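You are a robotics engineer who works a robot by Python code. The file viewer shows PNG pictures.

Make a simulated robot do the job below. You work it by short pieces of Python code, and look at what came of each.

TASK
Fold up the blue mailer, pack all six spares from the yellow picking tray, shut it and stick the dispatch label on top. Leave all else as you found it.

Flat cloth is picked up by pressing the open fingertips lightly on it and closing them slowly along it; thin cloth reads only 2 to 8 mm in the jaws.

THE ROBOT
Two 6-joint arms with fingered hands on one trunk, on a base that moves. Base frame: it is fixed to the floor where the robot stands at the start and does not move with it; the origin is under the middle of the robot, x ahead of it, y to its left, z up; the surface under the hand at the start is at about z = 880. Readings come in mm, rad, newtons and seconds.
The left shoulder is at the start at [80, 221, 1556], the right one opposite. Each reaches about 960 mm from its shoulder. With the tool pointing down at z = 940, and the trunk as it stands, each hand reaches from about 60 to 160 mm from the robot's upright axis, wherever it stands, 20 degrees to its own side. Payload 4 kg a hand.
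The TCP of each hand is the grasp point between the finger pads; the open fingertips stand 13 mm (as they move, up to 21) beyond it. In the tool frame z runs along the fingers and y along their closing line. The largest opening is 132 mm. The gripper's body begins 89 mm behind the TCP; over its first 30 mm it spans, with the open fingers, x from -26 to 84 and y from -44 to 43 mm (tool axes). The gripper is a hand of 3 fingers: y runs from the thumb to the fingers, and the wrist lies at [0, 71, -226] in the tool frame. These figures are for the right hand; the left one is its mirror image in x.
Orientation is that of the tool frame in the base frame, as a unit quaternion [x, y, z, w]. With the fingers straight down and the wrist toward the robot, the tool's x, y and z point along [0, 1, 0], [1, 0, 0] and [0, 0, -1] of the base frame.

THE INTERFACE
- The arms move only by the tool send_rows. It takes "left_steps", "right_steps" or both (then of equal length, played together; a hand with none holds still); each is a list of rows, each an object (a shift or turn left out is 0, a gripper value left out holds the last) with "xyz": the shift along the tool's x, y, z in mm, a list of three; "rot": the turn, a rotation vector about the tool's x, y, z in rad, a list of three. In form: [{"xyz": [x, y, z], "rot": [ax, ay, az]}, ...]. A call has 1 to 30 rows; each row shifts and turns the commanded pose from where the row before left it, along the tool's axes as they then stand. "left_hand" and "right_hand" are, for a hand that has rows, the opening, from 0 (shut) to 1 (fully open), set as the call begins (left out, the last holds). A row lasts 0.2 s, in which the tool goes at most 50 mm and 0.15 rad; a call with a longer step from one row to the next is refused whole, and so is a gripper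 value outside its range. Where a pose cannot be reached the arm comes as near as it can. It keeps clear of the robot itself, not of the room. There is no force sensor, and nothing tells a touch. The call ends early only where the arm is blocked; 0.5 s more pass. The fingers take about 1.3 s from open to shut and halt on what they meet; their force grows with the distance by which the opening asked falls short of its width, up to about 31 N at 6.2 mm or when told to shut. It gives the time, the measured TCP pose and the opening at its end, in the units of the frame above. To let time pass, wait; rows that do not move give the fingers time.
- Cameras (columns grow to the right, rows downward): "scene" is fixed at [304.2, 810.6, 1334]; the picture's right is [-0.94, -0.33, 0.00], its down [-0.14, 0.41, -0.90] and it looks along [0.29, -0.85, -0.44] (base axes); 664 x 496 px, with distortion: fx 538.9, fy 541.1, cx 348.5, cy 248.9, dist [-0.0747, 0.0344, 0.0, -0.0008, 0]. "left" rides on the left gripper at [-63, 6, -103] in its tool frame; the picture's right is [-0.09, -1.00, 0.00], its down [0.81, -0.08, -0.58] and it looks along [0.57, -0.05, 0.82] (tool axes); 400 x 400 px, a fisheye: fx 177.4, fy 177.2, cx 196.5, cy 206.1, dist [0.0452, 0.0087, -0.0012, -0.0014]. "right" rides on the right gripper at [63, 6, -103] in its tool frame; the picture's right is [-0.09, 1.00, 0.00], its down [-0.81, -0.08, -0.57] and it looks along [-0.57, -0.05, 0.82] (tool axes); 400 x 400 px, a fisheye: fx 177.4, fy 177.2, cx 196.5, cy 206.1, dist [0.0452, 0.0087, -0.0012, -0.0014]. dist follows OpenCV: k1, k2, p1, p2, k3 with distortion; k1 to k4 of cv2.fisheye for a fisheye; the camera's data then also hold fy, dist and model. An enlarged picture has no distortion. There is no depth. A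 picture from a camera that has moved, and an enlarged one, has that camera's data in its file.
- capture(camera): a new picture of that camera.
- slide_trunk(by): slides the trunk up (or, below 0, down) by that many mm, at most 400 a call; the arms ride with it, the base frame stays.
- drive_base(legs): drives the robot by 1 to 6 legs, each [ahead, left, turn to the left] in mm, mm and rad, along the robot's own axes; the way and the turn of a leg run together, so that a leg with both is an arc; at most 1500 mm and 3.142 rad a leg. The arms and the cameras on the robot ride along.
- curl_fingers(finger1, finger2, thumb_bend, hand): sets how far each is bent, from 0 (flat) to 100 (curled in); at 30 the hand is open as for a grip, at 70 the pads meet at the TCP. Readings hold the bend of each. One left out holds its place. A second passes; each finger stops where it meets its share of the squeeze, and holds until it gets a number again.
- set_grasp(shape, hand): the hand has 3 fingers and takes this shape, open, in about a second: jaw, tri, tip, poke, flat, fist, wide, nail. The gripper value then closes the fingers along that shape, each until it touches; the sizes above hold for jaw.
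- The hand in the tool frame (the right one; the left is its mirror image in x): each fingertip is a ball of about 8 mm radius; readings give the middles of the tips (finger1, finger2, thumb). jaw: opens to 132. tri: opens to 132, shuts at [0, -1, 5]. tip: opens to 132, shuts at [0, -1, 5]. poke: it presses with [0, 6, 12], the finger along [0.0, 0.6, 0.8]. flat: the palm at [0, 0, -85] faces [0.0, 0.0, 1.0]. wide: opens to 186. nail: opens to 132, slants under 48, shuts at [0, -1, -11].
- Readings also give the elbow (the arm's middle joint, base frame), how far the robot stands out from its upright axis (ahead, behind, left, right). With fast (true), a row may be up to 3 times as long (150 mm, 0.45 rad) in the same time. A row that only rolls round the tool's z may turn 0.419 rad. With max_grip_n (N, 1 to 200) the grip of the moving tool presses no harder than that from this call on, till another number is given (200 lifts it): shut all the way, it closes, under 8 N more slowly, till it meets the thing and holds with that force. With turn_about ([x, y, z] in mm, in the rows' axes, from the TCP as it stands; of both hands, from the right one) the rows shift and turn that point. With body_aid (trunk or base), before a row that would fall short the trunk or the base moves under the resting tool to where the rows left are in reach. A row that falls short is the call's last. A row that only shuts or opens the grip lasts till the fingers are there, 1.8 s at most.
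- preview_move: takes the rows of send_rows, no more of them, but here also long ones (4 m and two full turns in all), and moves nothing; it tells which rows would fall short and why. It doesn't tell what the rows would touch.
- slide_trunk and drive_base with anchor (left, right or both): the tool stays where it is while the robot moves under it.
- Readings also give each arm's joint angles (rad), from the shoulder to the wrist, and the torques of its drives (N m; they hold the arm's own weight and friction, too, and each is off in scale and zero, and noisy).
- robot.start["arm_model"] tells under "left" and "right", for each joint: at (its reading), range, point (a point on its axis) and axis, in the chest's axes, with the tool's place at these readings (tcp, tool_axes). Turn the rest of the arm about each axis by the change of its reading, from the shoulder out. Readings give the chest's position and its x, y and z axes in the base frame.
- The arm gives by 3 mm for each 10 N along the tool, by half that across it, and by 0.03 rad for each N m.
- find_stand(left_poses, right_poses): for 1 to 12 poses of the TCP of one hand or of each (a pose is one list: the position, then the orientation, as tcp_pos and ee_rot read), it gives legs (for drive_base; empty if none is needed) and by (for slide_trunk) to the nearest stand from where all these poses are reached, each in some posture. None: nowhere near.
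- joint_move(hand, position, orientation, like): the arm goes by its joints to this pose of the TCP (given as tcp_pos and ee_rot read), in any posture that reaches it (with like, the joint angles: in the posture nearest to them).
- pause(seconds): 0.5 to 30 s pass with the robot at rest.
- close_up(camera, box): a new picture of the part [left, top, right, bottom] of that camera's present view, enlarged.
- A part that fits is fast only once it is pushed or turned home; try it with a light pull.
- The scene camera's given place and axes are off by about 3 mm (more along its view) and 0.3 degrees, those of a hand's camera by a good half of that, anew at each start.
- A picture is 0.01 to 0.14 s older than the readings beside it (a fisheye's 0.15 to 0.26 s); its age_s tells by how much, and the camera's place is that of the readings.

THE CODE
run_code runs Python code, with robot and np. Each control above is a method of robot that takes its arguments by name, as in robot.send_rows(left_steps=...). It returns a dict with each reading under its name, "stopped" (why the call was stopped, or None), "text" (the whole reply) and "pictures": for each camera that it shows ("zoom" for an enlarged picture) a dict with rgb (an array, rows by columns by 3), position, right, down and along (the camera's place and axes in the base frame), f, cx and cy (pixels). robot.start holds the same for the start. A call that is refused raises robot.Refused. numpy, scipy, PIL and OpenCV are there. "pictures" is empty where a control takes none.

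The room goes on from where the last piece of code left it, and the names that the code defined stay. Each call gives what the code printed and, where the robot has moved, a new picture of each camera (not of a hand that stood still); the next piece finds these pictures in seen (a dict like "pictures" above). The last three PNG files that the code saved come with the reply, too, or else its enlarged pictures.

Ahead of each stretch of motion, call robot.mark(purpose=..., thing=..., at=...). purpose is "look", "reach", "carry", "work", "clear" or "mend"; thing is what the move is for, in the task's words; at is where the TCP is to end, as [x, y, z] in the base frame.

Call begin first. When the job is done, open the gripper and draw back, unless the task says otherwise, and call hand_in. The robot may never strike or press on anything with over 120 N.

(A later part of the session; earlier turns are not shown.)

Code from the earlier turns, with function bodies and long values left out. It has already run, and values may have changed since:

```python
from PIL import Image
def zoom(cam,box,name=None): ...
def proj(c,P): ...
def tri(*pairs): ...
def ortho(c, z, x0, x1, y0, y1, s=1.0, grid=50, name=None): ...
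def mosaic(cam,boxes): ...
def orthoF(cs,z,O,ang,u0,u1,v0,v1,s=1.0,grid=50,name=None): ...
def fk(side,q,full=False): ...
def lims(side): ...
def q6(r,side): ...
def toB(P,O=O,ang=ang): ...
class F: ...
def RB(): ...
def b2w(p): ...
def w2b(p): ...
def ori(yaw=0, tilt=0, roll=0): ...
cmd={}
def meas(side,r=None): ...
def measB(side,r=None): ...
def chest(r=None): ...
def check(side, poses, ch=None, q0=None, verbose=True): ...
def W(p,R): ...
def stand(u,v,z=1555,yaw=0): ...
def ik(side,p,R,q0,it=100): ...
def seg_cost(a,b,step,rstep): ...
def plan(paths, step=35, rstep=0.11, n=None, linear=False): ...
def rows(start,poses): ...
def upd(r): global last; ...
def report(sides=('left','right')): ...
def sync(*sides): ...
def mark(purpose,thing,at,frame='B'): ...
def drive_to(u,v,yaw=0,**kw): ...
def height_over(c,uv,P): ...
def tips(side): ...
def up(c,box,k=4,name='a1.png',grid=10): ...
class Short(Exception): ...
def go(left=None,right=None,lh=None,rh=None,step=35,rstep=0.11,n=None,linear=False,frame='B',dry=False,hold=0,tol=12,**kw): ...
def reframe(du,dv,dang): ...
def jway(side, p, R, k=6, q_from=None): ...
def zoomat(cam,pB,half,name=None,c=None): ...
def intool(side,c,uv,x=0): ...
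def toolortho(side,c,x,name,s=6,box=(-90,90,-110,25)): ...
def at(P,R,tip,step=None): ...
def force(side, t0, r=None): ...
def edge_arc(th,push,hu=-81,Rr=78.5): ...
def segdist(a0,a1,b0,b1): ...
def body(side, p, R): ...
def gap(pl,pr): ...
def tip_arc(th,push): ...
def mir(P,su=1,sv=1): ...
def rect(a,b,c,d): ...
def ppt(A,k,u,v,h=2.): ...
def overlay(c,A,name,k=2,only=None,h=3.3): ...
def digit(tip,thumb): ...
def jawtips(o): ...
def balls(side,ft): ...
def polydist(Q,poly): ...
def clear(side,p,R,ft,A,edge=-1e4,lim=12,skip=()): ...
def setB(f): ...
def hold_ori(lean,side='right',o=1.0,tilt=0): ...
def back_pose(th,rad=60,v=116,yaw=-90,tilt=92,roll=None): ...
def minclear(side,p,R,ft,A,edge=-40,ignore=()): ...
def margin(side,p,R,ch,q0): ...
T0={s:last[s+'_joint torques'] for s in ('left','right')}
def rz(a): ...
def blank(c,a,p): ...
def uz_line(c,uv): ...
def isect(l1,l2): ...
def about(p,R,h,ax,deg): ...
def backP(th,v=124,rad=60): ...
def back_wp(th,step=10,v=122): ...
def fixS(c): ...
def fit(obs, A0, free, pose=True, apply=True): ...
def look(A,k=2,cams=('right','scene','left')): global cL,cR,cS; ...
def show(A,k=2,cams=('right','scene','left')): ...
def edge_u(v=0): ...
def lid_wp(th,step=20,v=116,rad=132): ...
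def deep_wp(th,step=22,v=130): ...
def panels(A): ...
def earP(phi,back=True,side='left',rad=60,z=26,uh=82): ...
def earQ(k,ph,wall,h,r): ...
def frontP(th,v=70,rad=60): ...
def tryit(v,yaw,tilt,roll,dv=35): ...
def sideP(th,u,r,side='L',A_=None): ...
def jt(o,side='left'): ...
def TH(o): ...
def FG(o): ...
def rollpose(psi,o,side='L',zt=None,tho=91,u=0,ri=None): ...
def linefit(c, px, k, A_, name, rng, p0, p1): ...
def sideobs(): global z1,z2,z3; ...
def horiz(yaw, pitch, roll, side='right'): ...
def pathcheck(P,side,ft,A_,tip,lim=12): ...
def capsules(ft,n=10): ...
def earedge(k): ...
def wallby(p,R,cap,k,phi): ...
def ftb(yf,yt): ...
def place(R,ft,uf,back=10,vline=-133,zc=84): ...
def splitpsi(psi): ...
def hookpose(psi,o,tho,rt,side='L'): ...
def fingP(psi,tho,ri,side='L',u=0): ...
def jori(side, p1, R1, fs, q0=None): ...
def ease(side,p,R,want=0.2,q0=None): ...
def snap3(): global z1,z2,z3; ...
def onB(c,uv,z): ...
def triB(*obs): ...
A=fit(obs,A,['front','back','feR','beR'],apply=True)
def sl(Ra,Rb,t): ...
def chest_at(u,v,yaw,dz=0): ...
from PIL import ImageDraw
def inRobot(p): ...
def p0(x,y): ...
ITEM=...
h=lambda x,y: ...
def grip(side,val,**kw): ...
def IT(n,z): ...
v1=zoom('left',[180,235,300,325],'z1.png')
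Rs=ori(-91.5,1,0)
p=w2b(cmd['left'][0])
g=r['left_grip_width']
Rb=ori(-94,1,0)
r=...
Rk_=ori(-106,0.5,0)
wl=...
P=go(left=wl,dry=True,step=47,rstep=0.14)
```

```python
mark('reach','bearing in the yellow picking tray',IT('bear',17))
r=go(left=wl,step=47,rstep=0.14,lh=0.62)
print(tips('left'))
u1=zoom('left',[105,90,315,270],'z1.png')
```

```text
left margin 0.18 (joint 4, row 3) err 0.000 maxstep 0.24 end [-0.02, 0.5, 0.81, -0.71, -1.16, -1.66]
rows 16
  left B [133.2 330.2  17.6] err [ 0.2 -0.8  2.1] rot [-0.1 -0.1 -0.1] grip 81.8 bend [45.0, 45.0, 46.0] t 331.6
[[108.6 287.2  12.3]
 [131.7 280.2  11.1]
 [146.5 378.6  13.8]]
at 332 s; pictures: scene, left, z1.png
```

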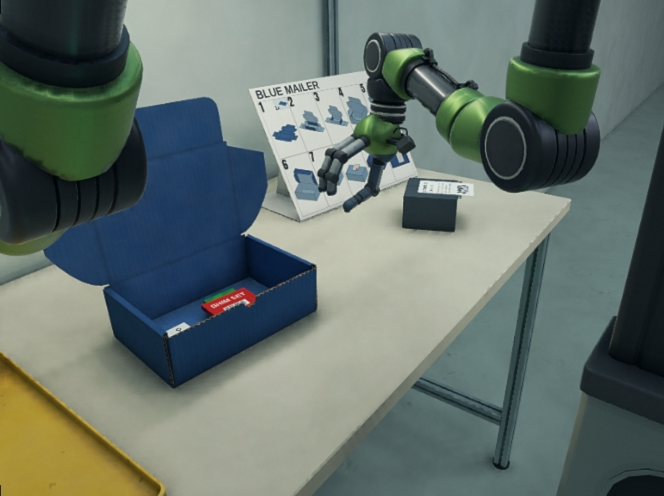

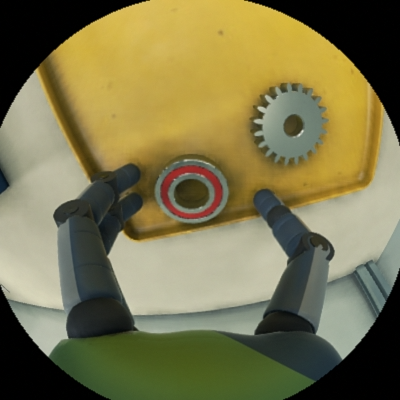

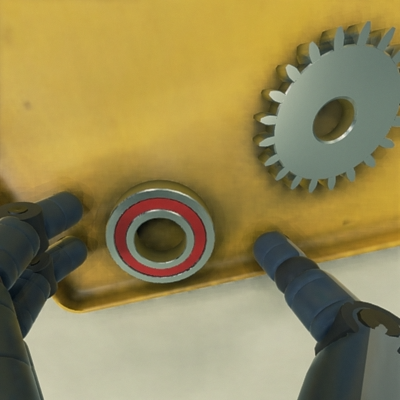

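```python
pb,res=triB((u1,(160,235)),(v1,(87,205)));print(pb,res)
print('gear',triB((u1,(334,119)),(v1,(265,140))))
r=grip('left',0,max_grip_n=15)
u2=zoom('left',[105,120,315,270],'z1.png')
```

```text
[130.3 327.   17.1] [0.5, 0.5]
gear (array([ 96.1, 398.9,  14. ]), [0.3, 0.3])
left grip 45.6 [56.0, 56.0, 57.0] [[112.9, 302.2, 13.4], [135.9, 296.9, 13.3], [141.9, 358.9, 14.2]] t 333.8
at 334 s; pictures: scene, left, z1.png
```

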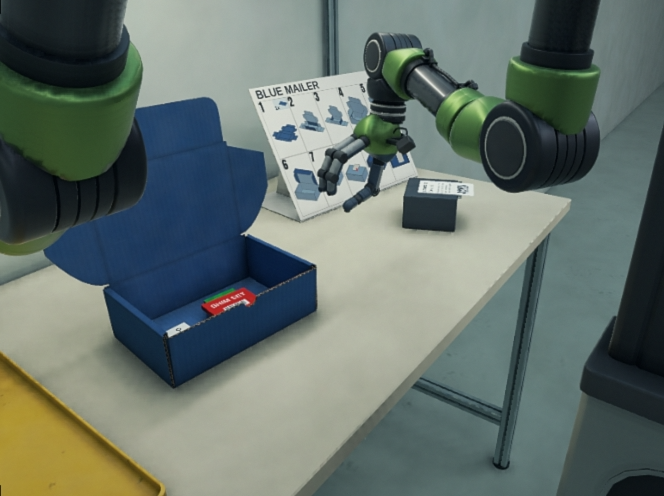

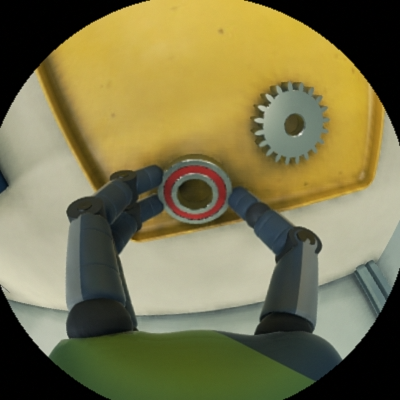

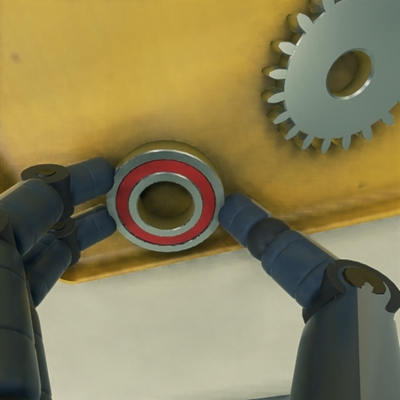

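```python
ITEM['gear']=b2w((96.3,399,0))
p=w2b(cmd['left'][0])
Rb=ori(-160,0,0)
wl=[(p+[0,0,13],Rk_,9),(p+[-16,-10,58],ori(-110,0,0),32),((25,215,114),ori(-130,0,0)),((0,110,117),ori(-150,0,0)),((0,70,86),Rb),((0,67,44),Rb,28),((0,67,25),Rb,10)]
P=go(left=wl,dry=True,step=45)
pathcheck(P,'left',jt(0.56),A,np.zeros(3),lim=15)
mark('carry','bearing into the blue mailer',(0,67,26))
r=go(left=wl,step=45)
print(tips('left'))
cL=robot.capture(camera='left')['pictures']['left'];Image.fromarray(cL['rgb']).resize((800,800),Image.BICUBIC).save('a1.png')
```

```text
left margin 0.58 (joint 4, row 6) err 0.000 maxstep 0.20 end [-0.57, 0.06, 1.47, -0.57, -1.1, -2.14]
rows 16 every row is in reach
left fingertips at the last pose, as now bent (base frame): [[713.0, 308.0, 902.0], [713.0, 284.0, 902.0], [774.0, 293.0, 904.0]]
0 [133. 331.  21.] f12-table:8 f22-table:8 th2-table:9 406
1 [132. 330.  36.]  401
2 [121. 324.  67.]  391
3 [104. 310.  85.]  379
4 [ 75. 280.  99.]  366
5 [ 45. 245. 110.]  341
6 [ 24. 213. 114.]  315
7 [ 12. 183. 115.]  293
8 [  5. 151. 116.]  270
9 [  1. 122. 117.]  250
10 [ -0.  95. 112.]  231
11 [-0. 72. 91.]  208
12 [-0. 68. 65.]  197
13 [ 0. 67. 42.]  190
14 [ 0. 67. 30.] f12-base:14 f22-base:14 th2-base:15 188
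15 [ 0. 67. 25.] f12-base:9 f22-base:9 th2-base:10 f12-table:12 f22-table:12 th2-table:13 187
left margin 0.58 (joint 4, row 6) err 0.000 maxstep 0.20 end [-0.57, 0.06, 1.47, -0.57, -1.1, -2.14]
rows 16
  left B [ 0.8 66.6 27.8] err [ 0.8 -0.4  2.8] rot [ 0.1 -0.2  0.1] grip 0.1 bend [72.0, 72.0, 70.0] t 337.4
[[-6.4 76.7 23.7]
 [ 2.2 54.4 23.3]
 [ 2.3 67.2 25.8]]
at 337 s; pictures: scene, left, a1.png
```

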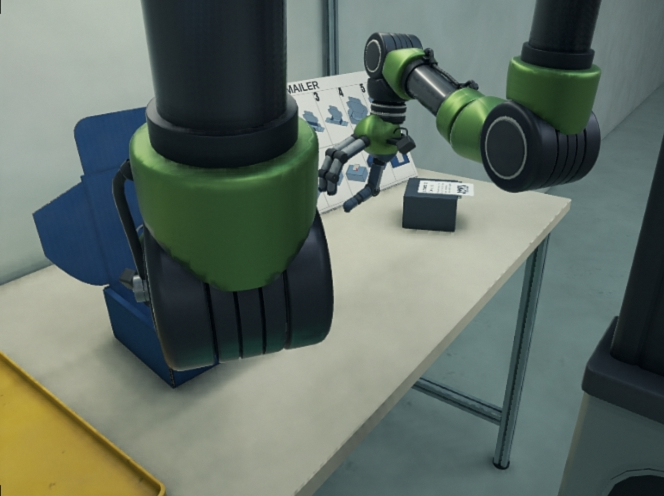

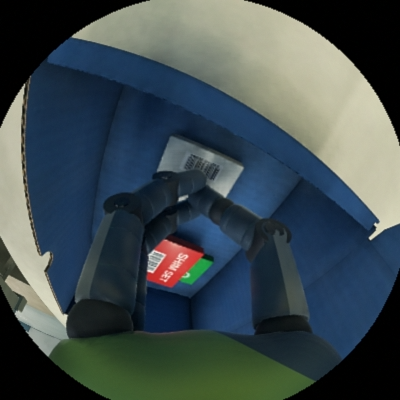

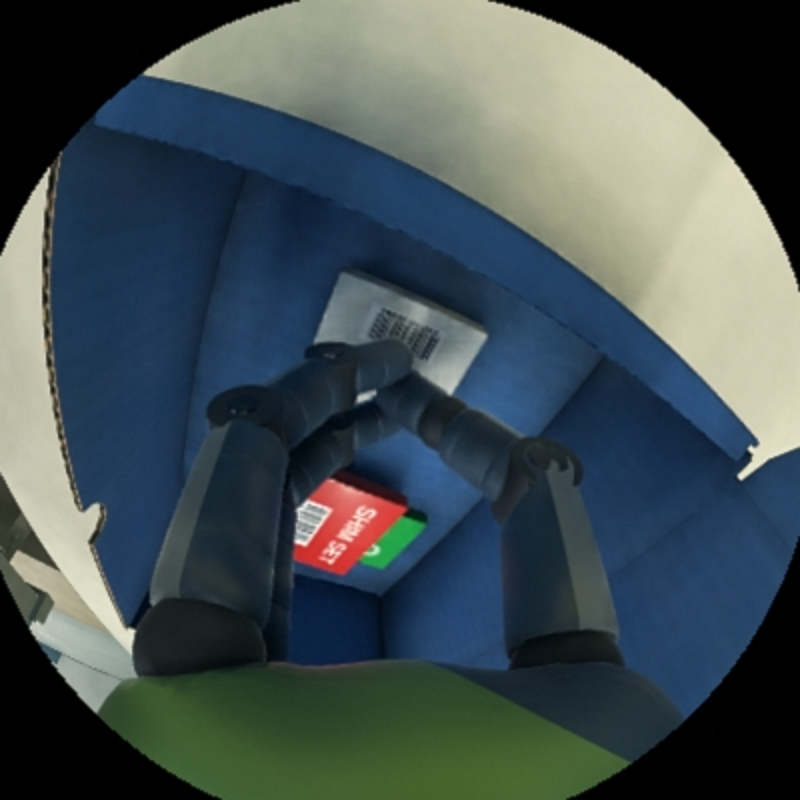

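```python
cR=robot.capture(camera='right')['pictures']['right'];Image.fromarray(cR['rgb']).resize((1000,1000),Image.BICUBIC).save('a1.png')
z1=zoom('right',[245,5,335,150],'z1.png')
z2=zoom('scene',[0,250,330,496],'z2.png')
```

```text
at 337 s; pictures: a1.png, z1.png, z2.png
```

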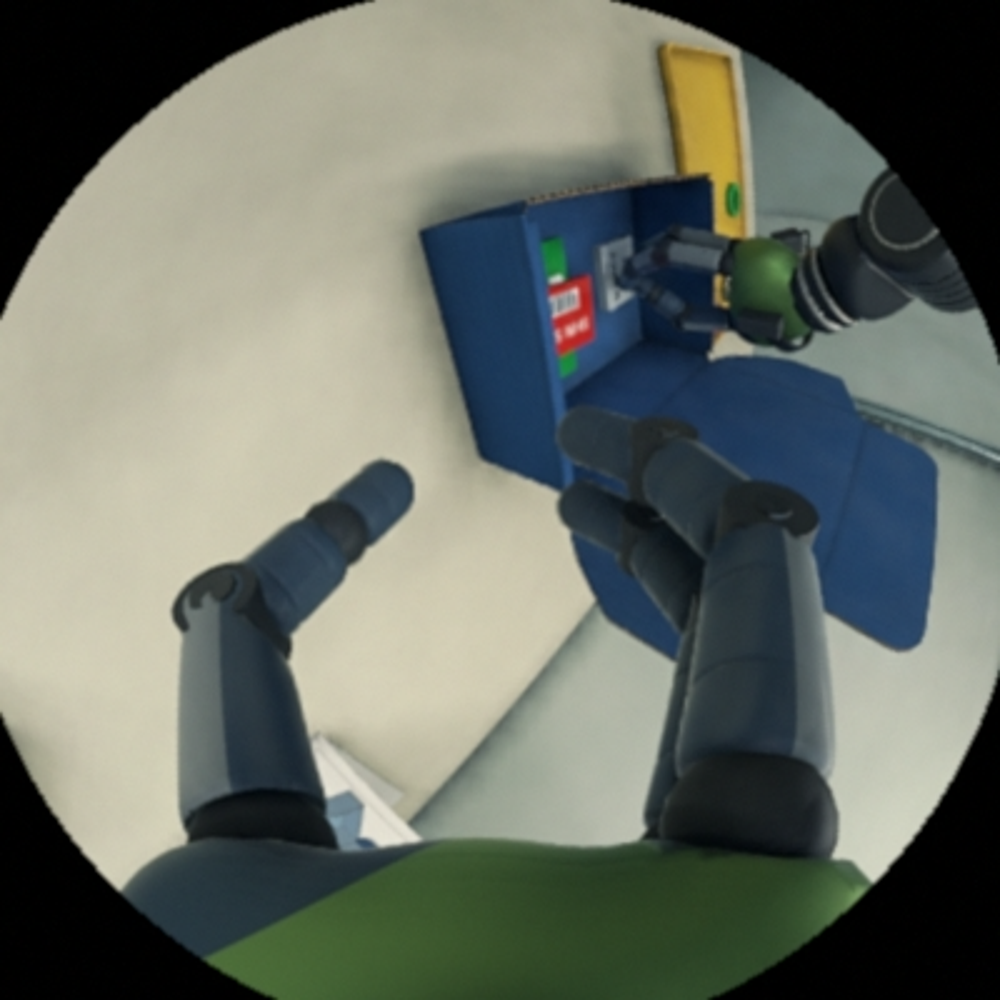

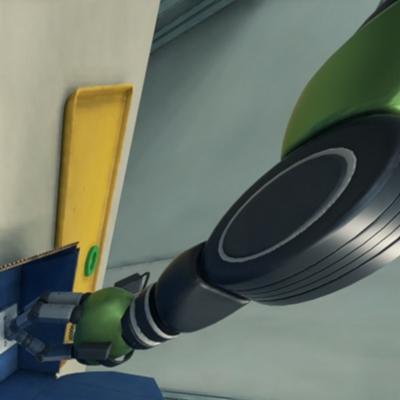

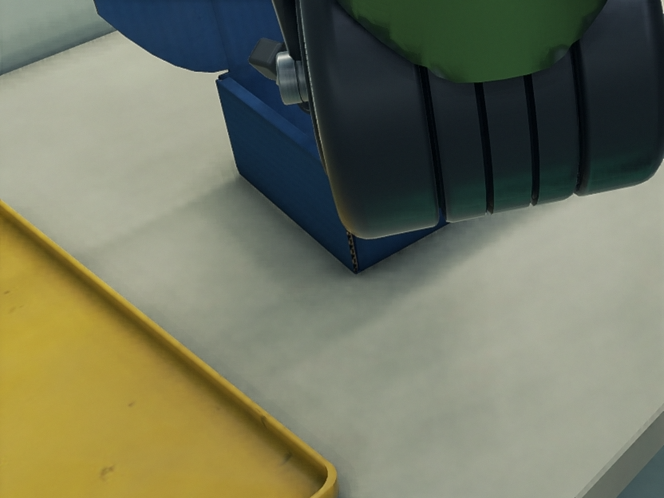

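```python
wl=[((0,68,66),Rb,30),((0,100,112),ori(-150,0,0)),((18,200,120),ori(-128,0,0)),((60,290,105),ori(-114,0,0))]
mark('mend','bearing that slipped from the fingers',(60,290,105))
r=go(left=wl,step=45,rstep=0.14,lh=0.56)
cL=robot.capture(camera='left')['pictures']['left'];Image.fromarray(cL['rgb']).resize((800,800),Image.BICUBIC).save('a1.png')
```

```text
left margin 0.53 (joint 4, row 5) err 0.000 maxstep 0.12 end [-0.09, 0.18, 1.54, -0.64, -1.44, -1.98]
rows 8
  left B [ 61.5 289.  107.1] err [ 1.5 -1.   2.1] rot [-0.3 -0.2  0.1] grip 73.1 bend [48.0, 48.0, 48.0] t 339.6
at 340 s; pictures: scene, left, a1.png
```

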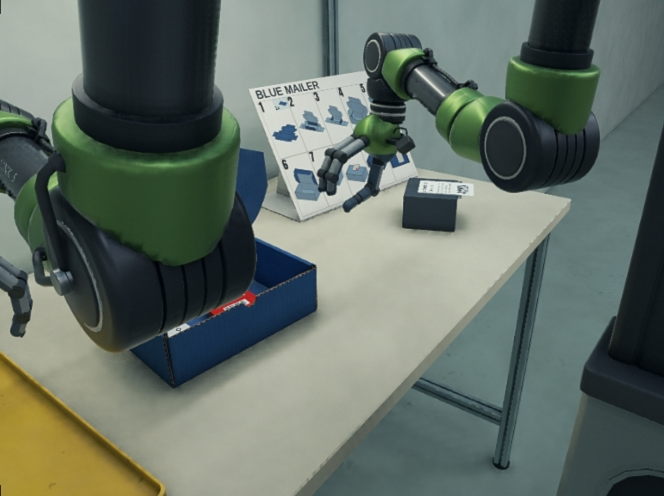

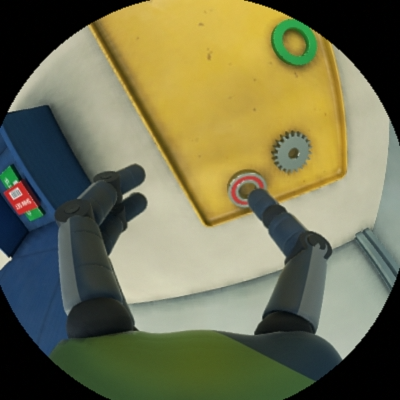

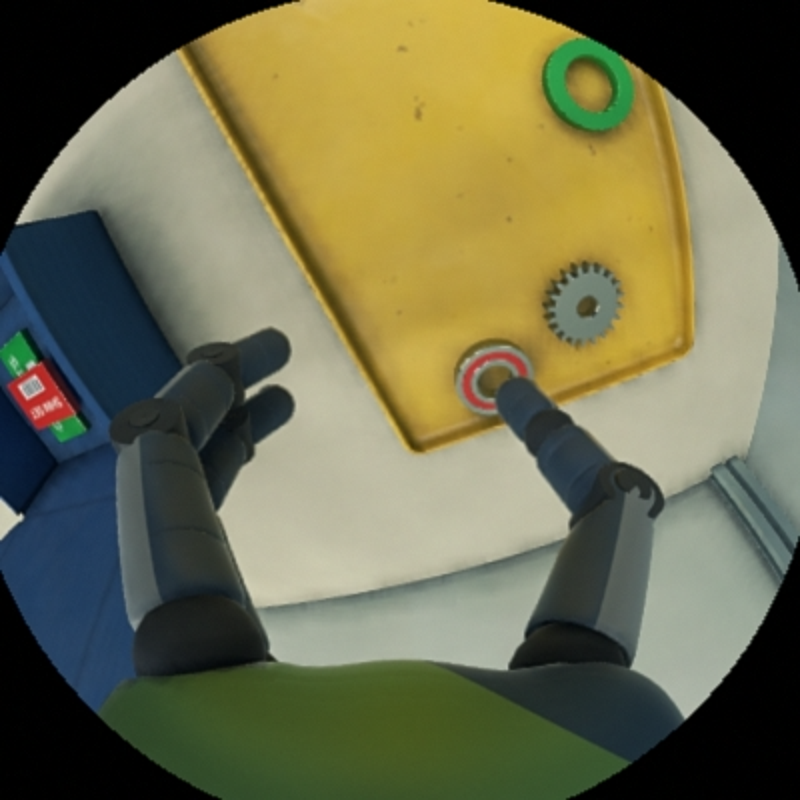

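```python
w1_=zoom('left',[215,120,325,230],'z1.png')
print('gripped at',onB(u2,[(168,199)],17.1))
print('now',onB(cL,[h(495,381)],17.1))
for o in (0.2,0.37,0.6): print(o,digit(jt(o)[0],0),digit(jt(o)[2],1))
```

```text
gripped at [[130.3 330.7  17.1]]
now [[127.6 334.2  17.1]]
0.2 [[-12.   30.  -88. ]
 [-12.   46.8 -43. ]
 [-12.   37.7 -11.3]
 [-12.   21.5   5. ]] [[  0.  -33.  -88. ]
 [  0.  -47.9 -44.5]
 [  0.  -33.8 -18. ]
 [  0.  -22.    4. ]]
0.37 [[-12.   30.  -88. ]
 [-12.   52.4 -45.5]
 [-12.   47.1 -12.9]
 [-12.   32.7   5. ]] [[  0.  -33.  -88. ]
 [  0.  -53.8 -47. ]
 [  0.  -42.6 -19.2]
 [  0.  -33.2   4. ]]
0.6 [[-12.   30.  -88. ]
 [-12.   57.5 -48.6]
 [-12.   58.  -15.6]
 [-12.   47.9   5. ]] [[  0.  -33.  -88. ]
 [  0.  -58.9 -50. ]
 [  0.  -53.2 -20.5]
 [  0.  -48.4   4. ]]
at 340 s; pictures: z1.png
```

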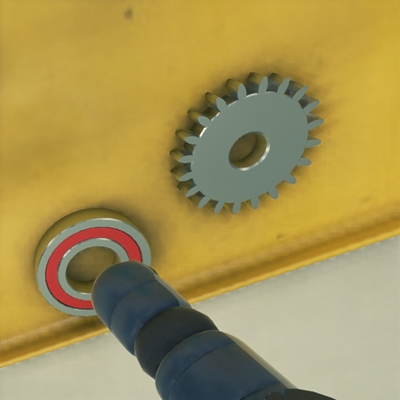

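```python
def tipov(c,side,name,k=1):
    im=Image.fromarray(c['rgb']).resize((c['rgb'].shape[1]*k,c['rgb'].shape[0]*k),Image.BICUBIC);d=ImageDraw.Draw(im);cf=fixS(c)
    for t in tips(side):
        P=b2w(t);q=(proj(cf,[P])[0]+.5)*k;rr=8*c['f']/((P-cf['position'])@c['along'])*k
        d.ellipse([q[0]-rr,q[1]-rr,q[0]+rr,q[1]+rr],outline=(255,255,0));d.ellipse([q[0]-1,q[1]-1,q[0]+1,q[1]+1],fill=(255,0,0))
    im.save(name)
a=zoom('scene',[0,285,80,345]);tipov(a,'left','z1.png')
a=zoom('scene',[305,155,385,215]);tipov(a,'right','z2.png')
a=zoom('left',[225,165,305,245]);tipov(a,'left','z3.png',2)
```

```text
at 340 s; pictures: z1.png, z2.png, z3.png
```

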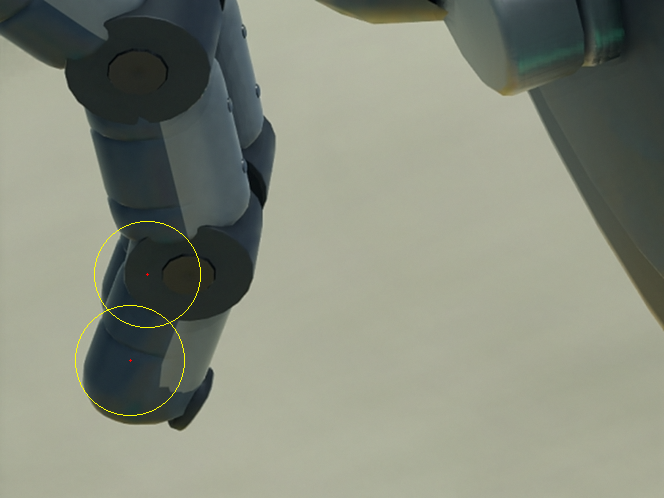

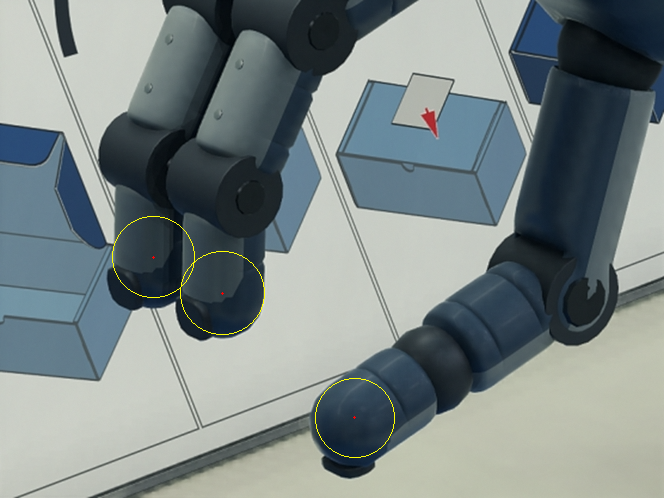

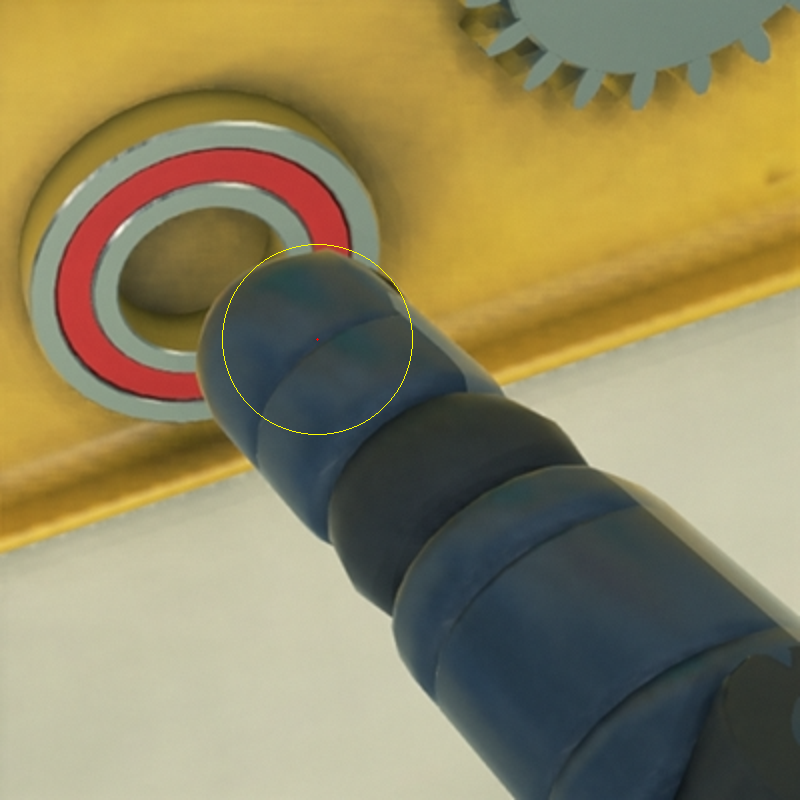

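```python
ITEM['bear']=b2w((129,334.5,0))
Rk_=ori(-106,1.8,0)
mark('mend','bearing, gripped again lower',IT('bear',16))
r=go(left=[(IT('bear',62)+[-14,-8,0],ori(-108,1,0)),(IT('bear',22)+[0,1,0],Rk_,24)],step=40,lh=0.5)
T0['left']=r['left_joint torques'];print(tips('left'))
r=go(left=[(IT('bear',12.5)+[0,1,0],Rk_,6)])
print(force('left',T0['left']),tips('left'))
u1=zoom('left',[125,130,285,260],'z1.png')
```

```text
left margin 0.63 (joint 4, row 0) err 0.000 maxstep 0.18 end [0.0, 0.47, 0.89, -0.68, -1.19, -1.72]
rows 4
  left B [129.4 335.2  23.7] err [ 0.4 -0.3  1.7] rot [-0.1 -0.1  0.1] grip 64.8 bend [50.0, 50.0, 50.0] t 341.2
[[106.3 299.6  19.7]
 [130.  292.3  19.3]
 [141.1 375.5  17.8]]
left margin 0.80 (joint 2, row 1) err 0.000 maxstep 0.03 end [0.0, 0.48, 0.83, -0.69, -1.16, -1.69]
rows 2
  left B [130.1 336.4  18. ] err [1.1 0.9 5.5] rot [ 0.6 -0.5 -0.1] grip 64.2 bend [50.0, 50.0, 50.0] t 342.2
[-1.2  1.4  8.3] [[106.9 301.   13.4]
 [130.6 293.6  13.1]
 [141.4 375.6  12.1]]
at 342 s; pictures: scene, left, z1.png
```

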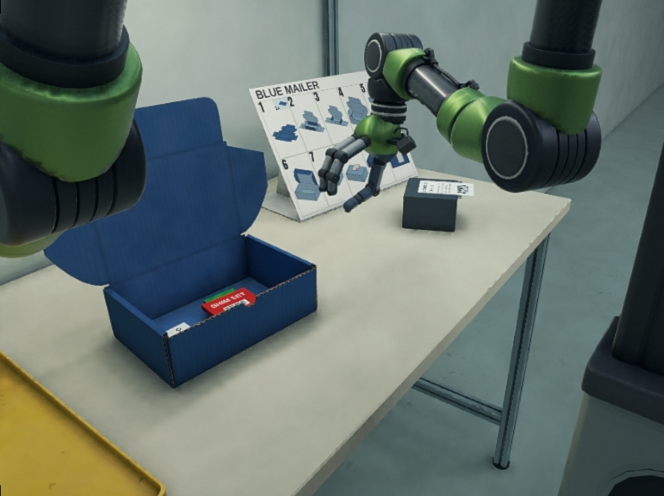

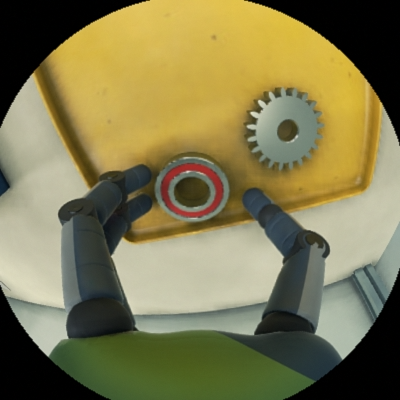

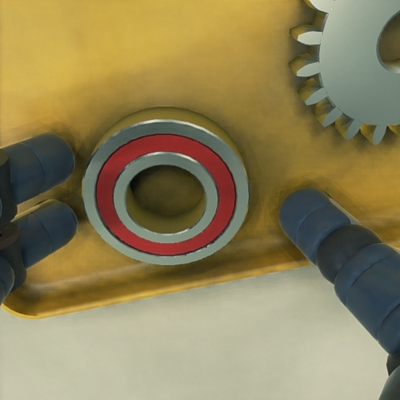

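```python
Rk_=ori(-106,0.9,0)
r=go(left=[(IT('bear',12.5)+[-1,-1.5,0],Rk_)],n=1,hold=3,lh=0,max_grip_n=14)
print(force('left',T0['left']),tips('left'),r['left_fingertips'])
u1=zoom('left',[125,130,285,260],'z1.png')
```

```text
left margin 0.80 (joint 2, row 0) err 0.000 maxstep 0.00 end [-0.01, 0.48, 0.83, -0.7, -1.16, -1.68]
rows 4
  left B [130.6 332.7  18.5] err [ 2.6 -0.3  6. ] rot [ 0.3 -0.5  0.1] grip 46.9 bend [58.0, 59.0, 53.0] t 343.7
[0.5 0.9 8.9] [[111.2 309.   13.4]
 [135.  304.4  14.2]
 [140.9 367.8  14.3]] [[-12.2, 28.0, 5.2], [11.9, 25.9, 4.6], [0.2, -36.7, 3.9]]
at 344 s; pictures: scene, left, z1.png
```

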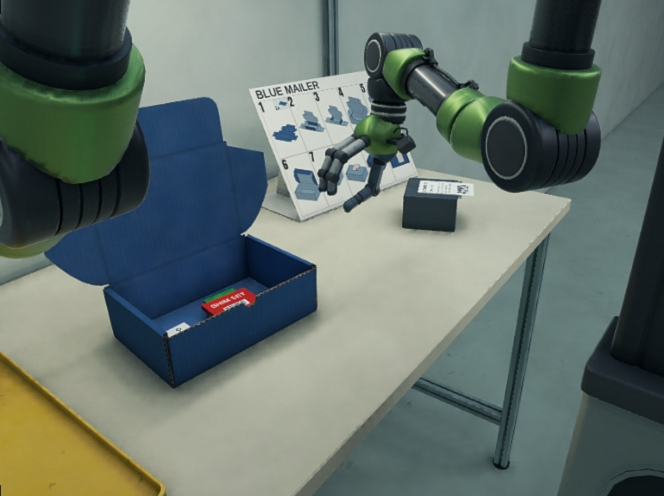

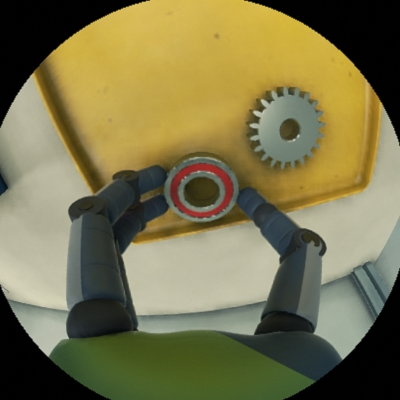

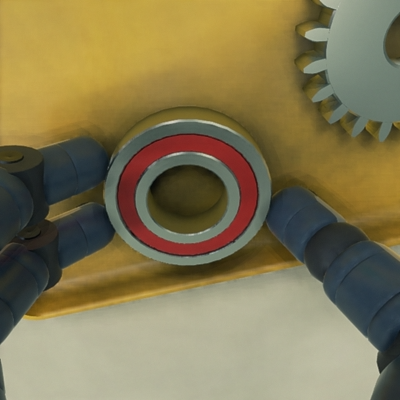

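```python
p=w2b(cmd['left'][0])
r=go(left=[(p+[0,0,13],Rk_,4.5)],max_grip_n=10)
print(force('left',T0['left']),tips('left'),r['left_fingertips'])
u2=zoom('left',[125,130,285,260],'z1.png')
```

```text
left margin 0.81 (joint 4, row 2) err 0.000 maxstep 0.02 end [-0.01, 0.46, 0.91, -0.69, -1.2, -1.71]
rows 3
  left B [127.9 330.9  26.7] err [-0.1 -2.1  1.2] rot [-0.3 -0.3  0.1] grip 44.6 bend [58.0, 59.0, 54.0] t 344.7
[ 0.8  0.8 -1.4] [[108.5 307.2  21.9]
 [132.2 302.6  22.7]
 [137.9 364.   22.3]] [[-12.2, 28.0, 5.2], [11.9, 25.9, 4.6], [0.5, -34.7, 3.7]]
at 345 s; pictures: scene, left, z1.png
```

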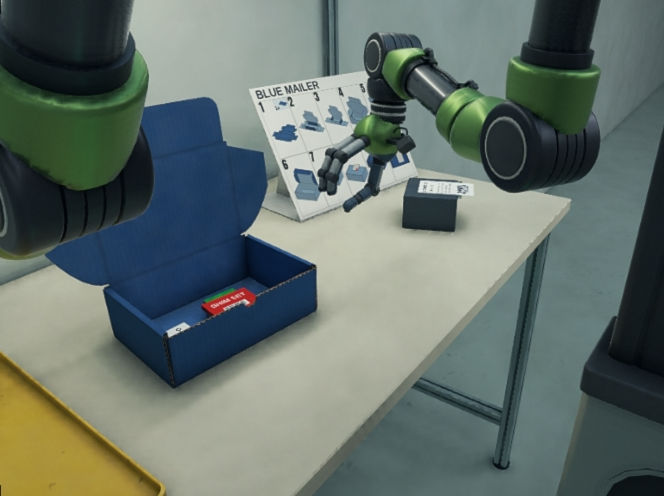

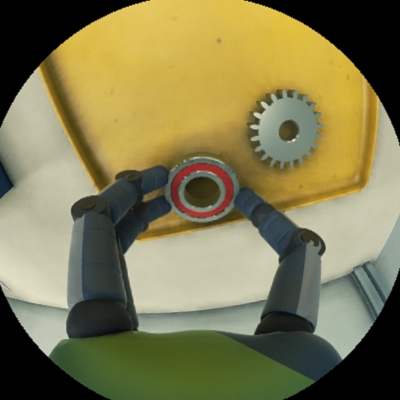

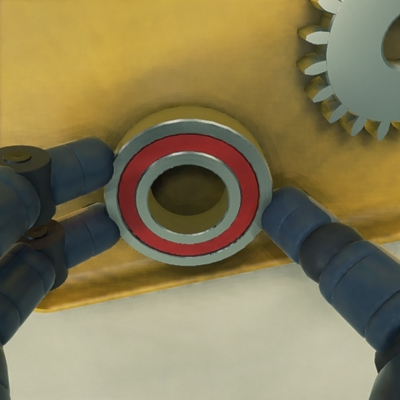

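```python
r=upd(robot.pause(seconds=1.0));print(r['left_grip_width'],r['left_fingertips'],r['time'])
u3=zoom('left',[125,130,285,260],'z1.png')
print(np.abs(u3['rgb'].astype(int)-u2['rgb']).mean())
```

```text
44.6 [[-12.2, 28.0, 5.2], [11.9, 25.9, 4.6], [0.5, -34.7, 3.7]] 345.7
6.08803125
at 346 s; pictures: scene, z1.png
```

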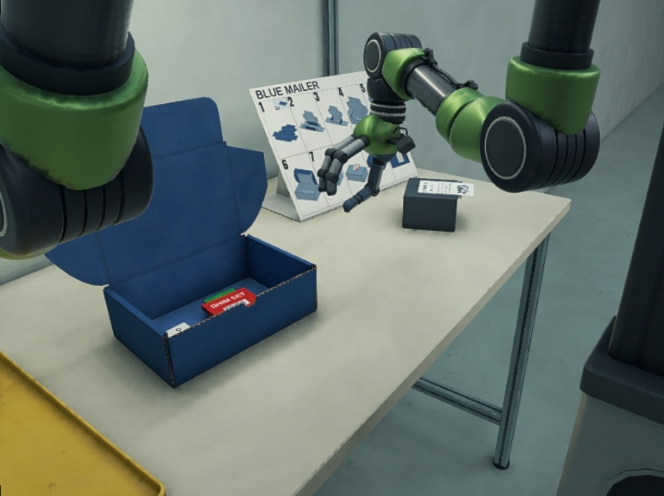

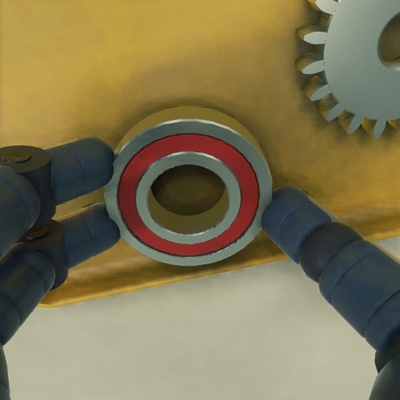

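```python
p=w2b(cmd['left'][0])
Rb=ori(-155,0.9,0)
wl=[(p+[-3,-2,12],Rk_,12),(p+[-30,-26,45],ori(-112,0.9,0),24),((25,215,108),ori(-130,0.9,0)),((-2,120,112),ori(-147,0.9,0)),((-4,70,84),Rb,28),((-4,66,44),Rb,22),((-4,66,26),Rb,9)]
P=go(left=wl,dry=True,step=34)
pathcheck(P,'left',jt(0.35),A,np.zeros(3),lim=15)
mark('carry','bearing into the blue mailer',(-4,66,28))
r=go(left=wl,step=34)
print(tips('left'))
cL=robot.capture(camera='left')['pictures']['left'];Image.fromarray(cL['rgb']).resize((800,800),Image.BICUBIC).save('a1.png')
```

```text
left margin 0.59 (joint 4, row 6) err 0.000 maxstep 0.15 end [-0.59, 0.07, 1.46, -0.59, -1.16, -2.05]
rows 16 every row is in reach
left fingertips at the last pose, as now bent (base frame): [[711.0, 306.0, 903.0], [714.0, 282.0, 903.0], [775.0, 296.0, 903.0]]
0 [125. 331.  37.]  399
1 [116. 324.  52.]  391
2 [101. 310.  68.]  380
3 [ 83. 292.  81.]  371
4 [ 62. 268.  93.]  362
5 [ 41. 241. 103.]  339
6 [ 24. 213. 108.]  316
7 [ 12. 182. 110.]  293
8 [  3. 148. 112.]  268
9 [ -2. 118. 112.]  247
10 [ -4.  89. 102.] th2-sL:13 th2-iL:13 221
11 [-4. 70. 85.]  202
12 [-4. 67. 63.]  192
13 [-4. 66. 43.]  186
14 [-4. 66. 32.]  183
15 [-4. 66. 26.] f12-base:10 f22-base:10 th2-base:10 f12-table:13 f22-table:13 th2-table:13 182
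left margin 0.59 (joint 4, row 6) err 0.000 maxstep 0.15 end [-0.59, 0.07, 1.46, -0.59, -1.16, -2.05]
rows 16
  left B [-1.6 63.6 28.3] err [ 2.4 -2.4  2.3] rot [ 0.1 -0.3 -0.1] grip 44.6 bend [58.0, 59.0, 54.0] t 349.4
[[-32.2  62.9  23.4]
 [-20.1  41.9  24. ]
 [ 30.   77.8  24.3]]
at 349 s; pictures: scene, left, a1.png
```

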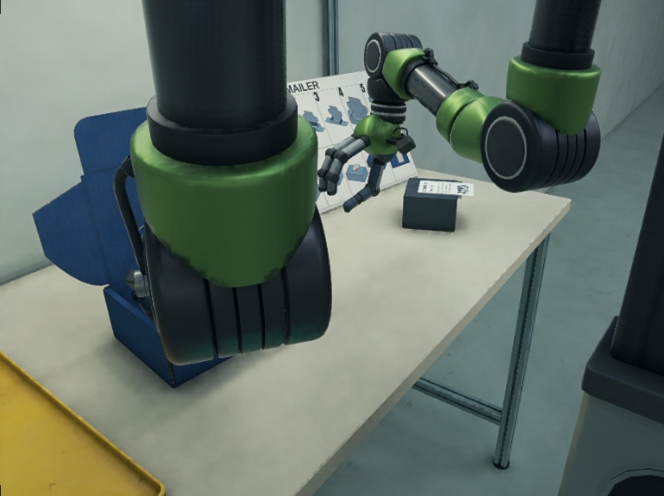

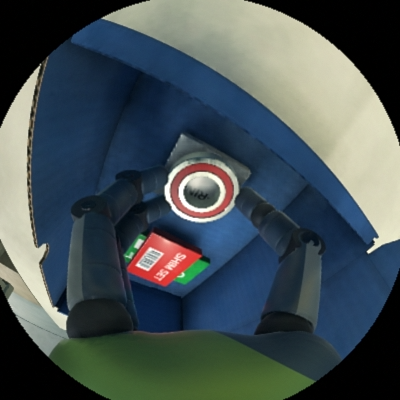

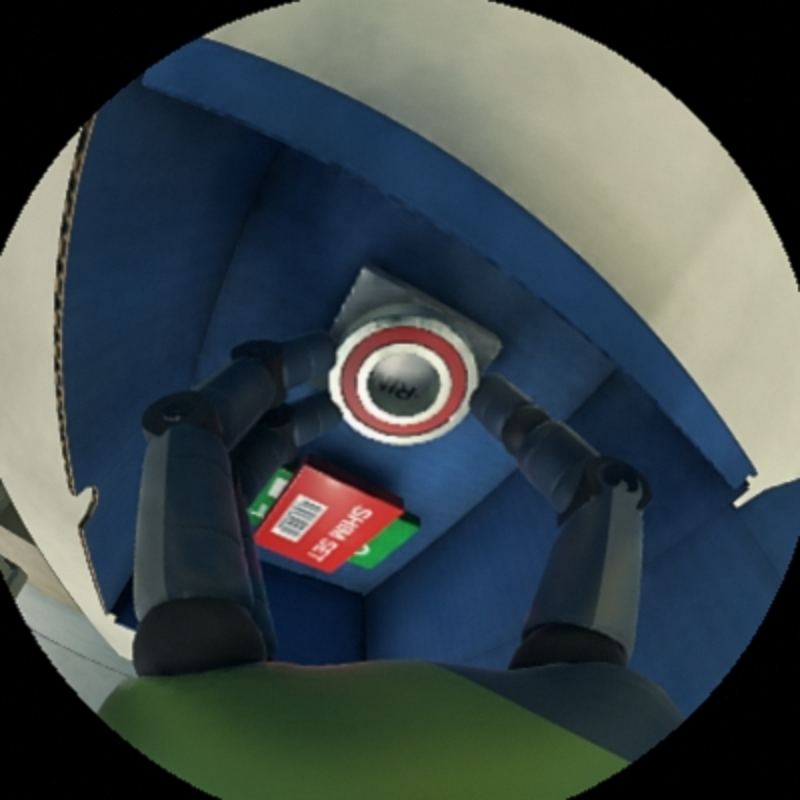

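```python
Rq=ori(-120,0.9,0)
wl=[((-4,66,29),Rb,3),((-3,68,68),Rb,28),((0,105,112),ori(-146,0.9,0)),((20,220,114),ori(-130,0.9,0)),(IT('gear',66)+[-16,-26,0],Rq),(IT('gear',22),Rq,26)]
mark('reach','gear in the yellow picking tray',IT('gear',17))
r=go(left=wl,step=47,rstep=0.14,lh=0.52)
T0['left']=r['left_joint torques'];print(tips('left'))
u1=zoom('left',[125,130,285,260],'z1.png')
print(triB((u1,(0,0)),(w1_,(248,152))) if False else '')
```

```text
left margin 0.58 (joint 4, row 4) err 0.000 maxstep 0.13 end [0.15, 0.34, 1.09, -0.58, -1.01, -2.1]
rows 13
  left B [ 94.3 398.7  23.4] err [-2.  -0.3  1.4] rot [-0.1 -0.   0.1] grip 68.6 bend [49.0, 49.0, 49.0] t 352.5
[[ 63.2 368.4  18.1]
 [ 83.4 356.1  18.9]
 [115.4 437.2  19.2]]
at 352 s; pictures: scene, left, z1.png
```

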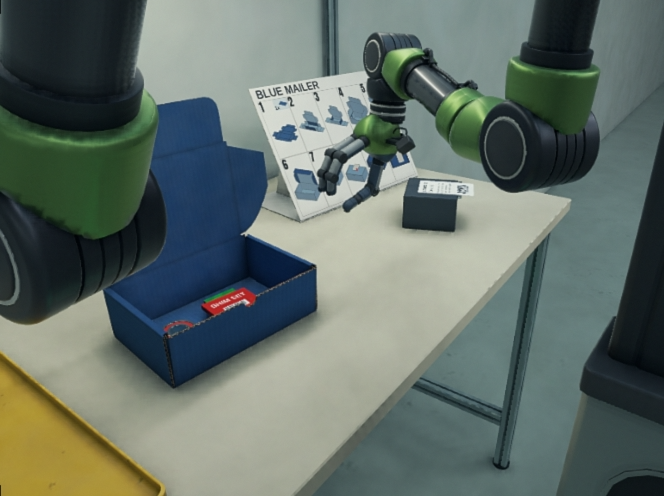

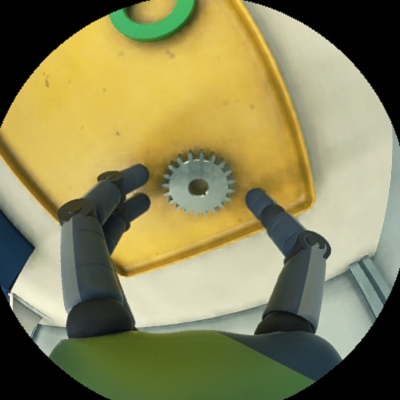

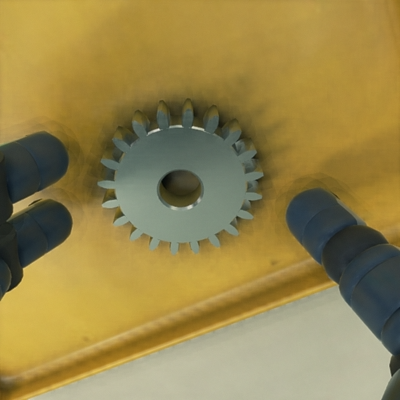

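```python
print(triB((u1,(181,190)),(w1_,(248,152))))
r=go(left=[(IT('gear',13)+[1,0,0],Rq,6)])
print(force('left',T0['left']),tips('left'))
r=grip('left',0,max_grip_n=12)
print(force('left',T0['left']))
u1=zoom('left',[125,130,285,260],'z1.png')
```

```text
(array([ 94. , 400.4,  17.3]), [0.4, 0.4])
left margin 0.91 (joint 5, row 0) err 0.000 maxstep 0.02 end [0.14, 0.34, 1.06, -0.59, -0.99, -2.08]
rows 2
  left B [ 96.9 399.1  18.9] err [-0.4  0.1  5.9] rot [ 0.2 -0.3  0.2] grip 68.5 bend [49.0, 49.0, 49.0] t 353.3
[-1.4  1.   7.8] [[ 65.4 368.4  14.2]
 [ 86.1 356.4  14.1]
 [117.7 435.3  14.3]]
left grip 57.1 [53.0, 53.0, 52.0] [[70.1, 374.3, 13.4], [92.2, 363.3, 13.8], [117.9, 433.5, 13.7]] t 354.1
[-0.1  1.8  8.4]
at 354 s; pictures: scene, left, z1.png
```

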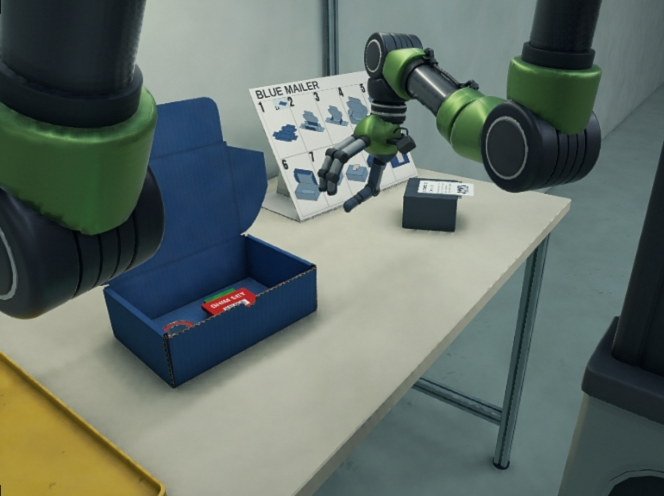

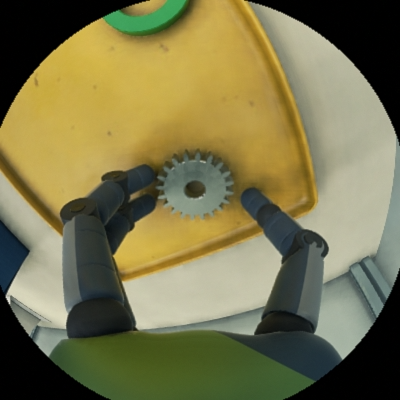

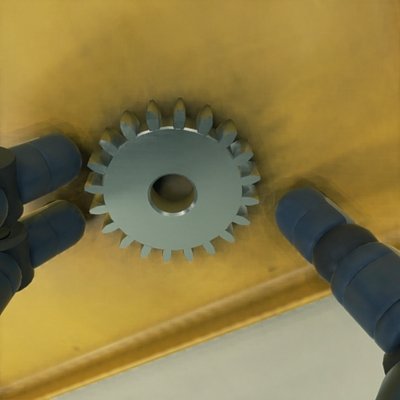

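```python
r=go(left=[(IT('gear',14.6)+[1,0,0],Rq)],n=1,hold=2,lh=0,max_grip_n=14)
print(force('left',T0['left']),tips('left'))
u1=zoom('left',[125,130,285,260],'z1.png')
```

```text
left margin 0.92 (joint 5, row 0) err 0.000 maxstep 0.00 end [0.15, 0.34, 1.05, -0.59, -0.99, -2.08]
rows 3
  left B [ 98.7 398.1  18.1] err [ 1.4 -0.9  3.5] rot [ 0.2 -0.3  0.1] grip 48.5 bend [55.0, 58.0, 54.0] t 355.2
[0.6 0.7 5.5] [[ 72.2 376.4  13.5]
 [ 94.6 367.3  12.7]
 [114.9 426.4  14.9]]
at 355 s; pictures: scene, left, z1.png
```

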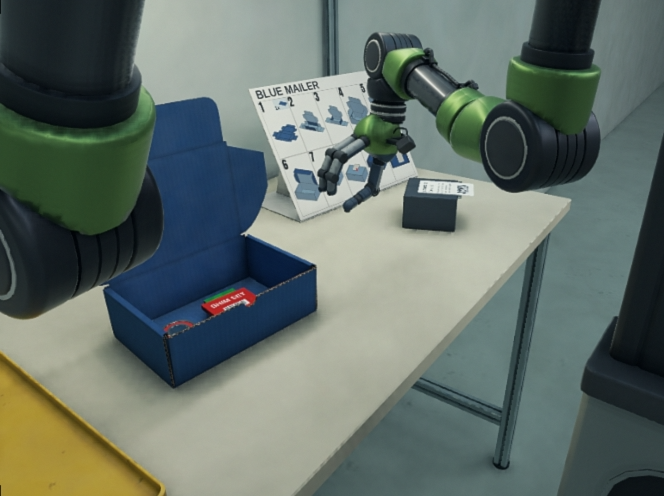

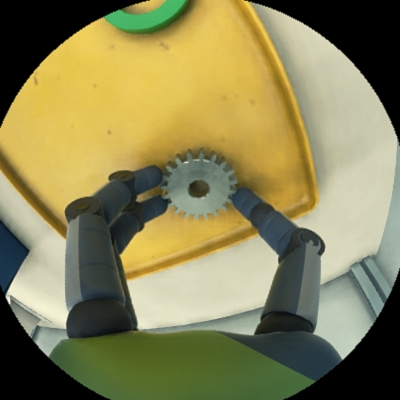

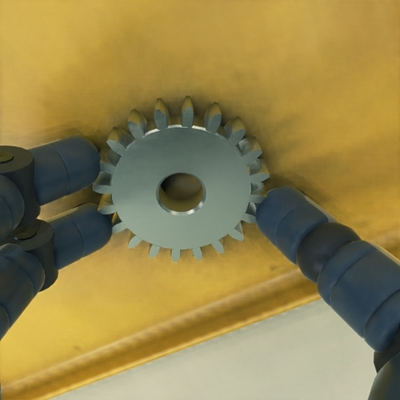

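```python
p=w2b(cmd['left'][0])
mark('carry','gear into the blue mailer',(8,-30,36))
r=go(left=[(p+[0,0,12],Rq,4.2)],max_grip_n=10)
print(force('left',T0['left']),tips('left'),r['left_fingertips'])
u2=zoom('left',[125,130,285,260],'z1.png')
```

```text
left margin 0.89 (joint 5, row 2) err 0.000 maxstep 0.02 end [0.14, 0.33, 1.12, -0.58, -1.03, -2.11]
rows 3
  left B [ 98.  398.1  27.6] err [ 0.7 -0.9  1. ] rot [-0.  -0.2  0.1] grip 46.8 bend [55.0, 57.0, 55.0] t 356.6
[ 0.9  0.8 -2.7] [[ 71.5 376.4  23.1]
 [ 94.  367.3  22.3]
 [114.6 426.7  23.3]] [[-12.2, 32.0, 4.9], [11.8, 28.7, 5.7], [0.1, -33.1, 3.8]]
at 357 s; pictures: scene, left, z1.png
```

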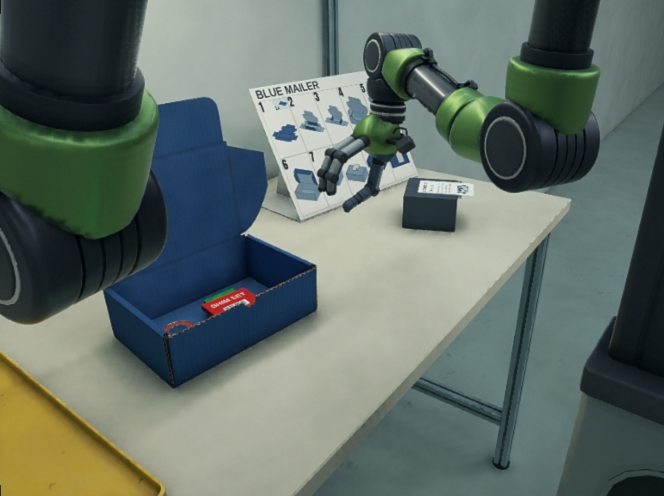

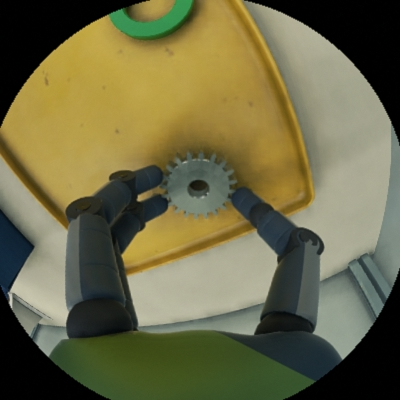

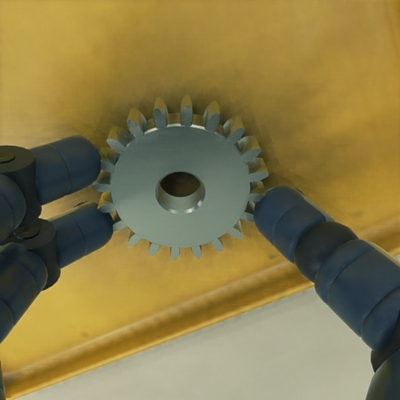

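```python
p=w2b(cmd['left'][0])
Rb=ori(-118,0.9,0)
wl=[(p+[-2,-3,12],Rq,12),(p+[-22,-42,45],Rq,26),((22,225,108),ori(-124,0.9,0)),((4,90,112),ori(-124,0.9,0)),((6,-18,90),Rb,32),((7,-34,52),Rb,22),((7,-34,34),Rb,9)]
P=go(left=wl,dry=True,step=38)
pathcheck(P,'left',jt(0.37),A,np.zeros(3),lim=15)
r=go(left=wl,step=38)
print(tips('left'))
cL=robot.capture(camera='left')['pictures']['left'];Image.fromarray(cL['rgb']).resize((800,800),Image.BICUBIC).save('a1.png')
```

```text
left margin 0.27 (joint 4, row 13) err 0.000 maxstep 0.11 end [-0.77, 0.39, 1.05, -0.66, -1.6, -1.33]
rows 18 every row is in reach
left fingertips at the last pose, as now bent (base frame): [[679.0, 187.0, 911.0], [696.0, 171.0, 911.0], [737.0, 219.0, 911.0]]
0 [ 95. 396.  38.]  408
1 [ 89. 384.  54.]  400
2 [ 77. 361.  69.]  389
3 [ 65. 334.  82.]  378
4 [ 49. 301.  94.]  369
5 [ 34. 264. 103.]  358
6 [ 22. 227. 108.]  325
7 [ 15. 190. 110.]  291
8 [  9. 151. 111.]  257
9 [  5. 113. 112.]  223
10 [  4.  78. 112.]  193
11 [  4.  41. 108.]  159
12 [  5.   6. 101.]  127
13 [  6. -16.  91.]  103
14 [  7. -28.  73.]  83
15 [  7. -34.  52.]  68
16 [  7. -34.  41.]  63
17 [  7. -34.  34.]  60
left margin 0.27 (joint 4, row 13) err 0.000 maxstep 0.11 end [-0.77, 0.39, 1.05, -0.66, -1.6, -1.33]
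rows 18
  left B [  7.9 -35.9  35.1] err [ 0.9 -1.9  1.1] rot [ 0.2  0.1 -0.1] grip 46.5 bend [55.0, 57.0, 55.0] t 361.3
[[-17.9 -58.4  30.6]
 [  4.8 -66.7  29.3]
 [ 23.6  -6.7  30.9]]
at 361 s; pictures: scene, left, a1.png
```

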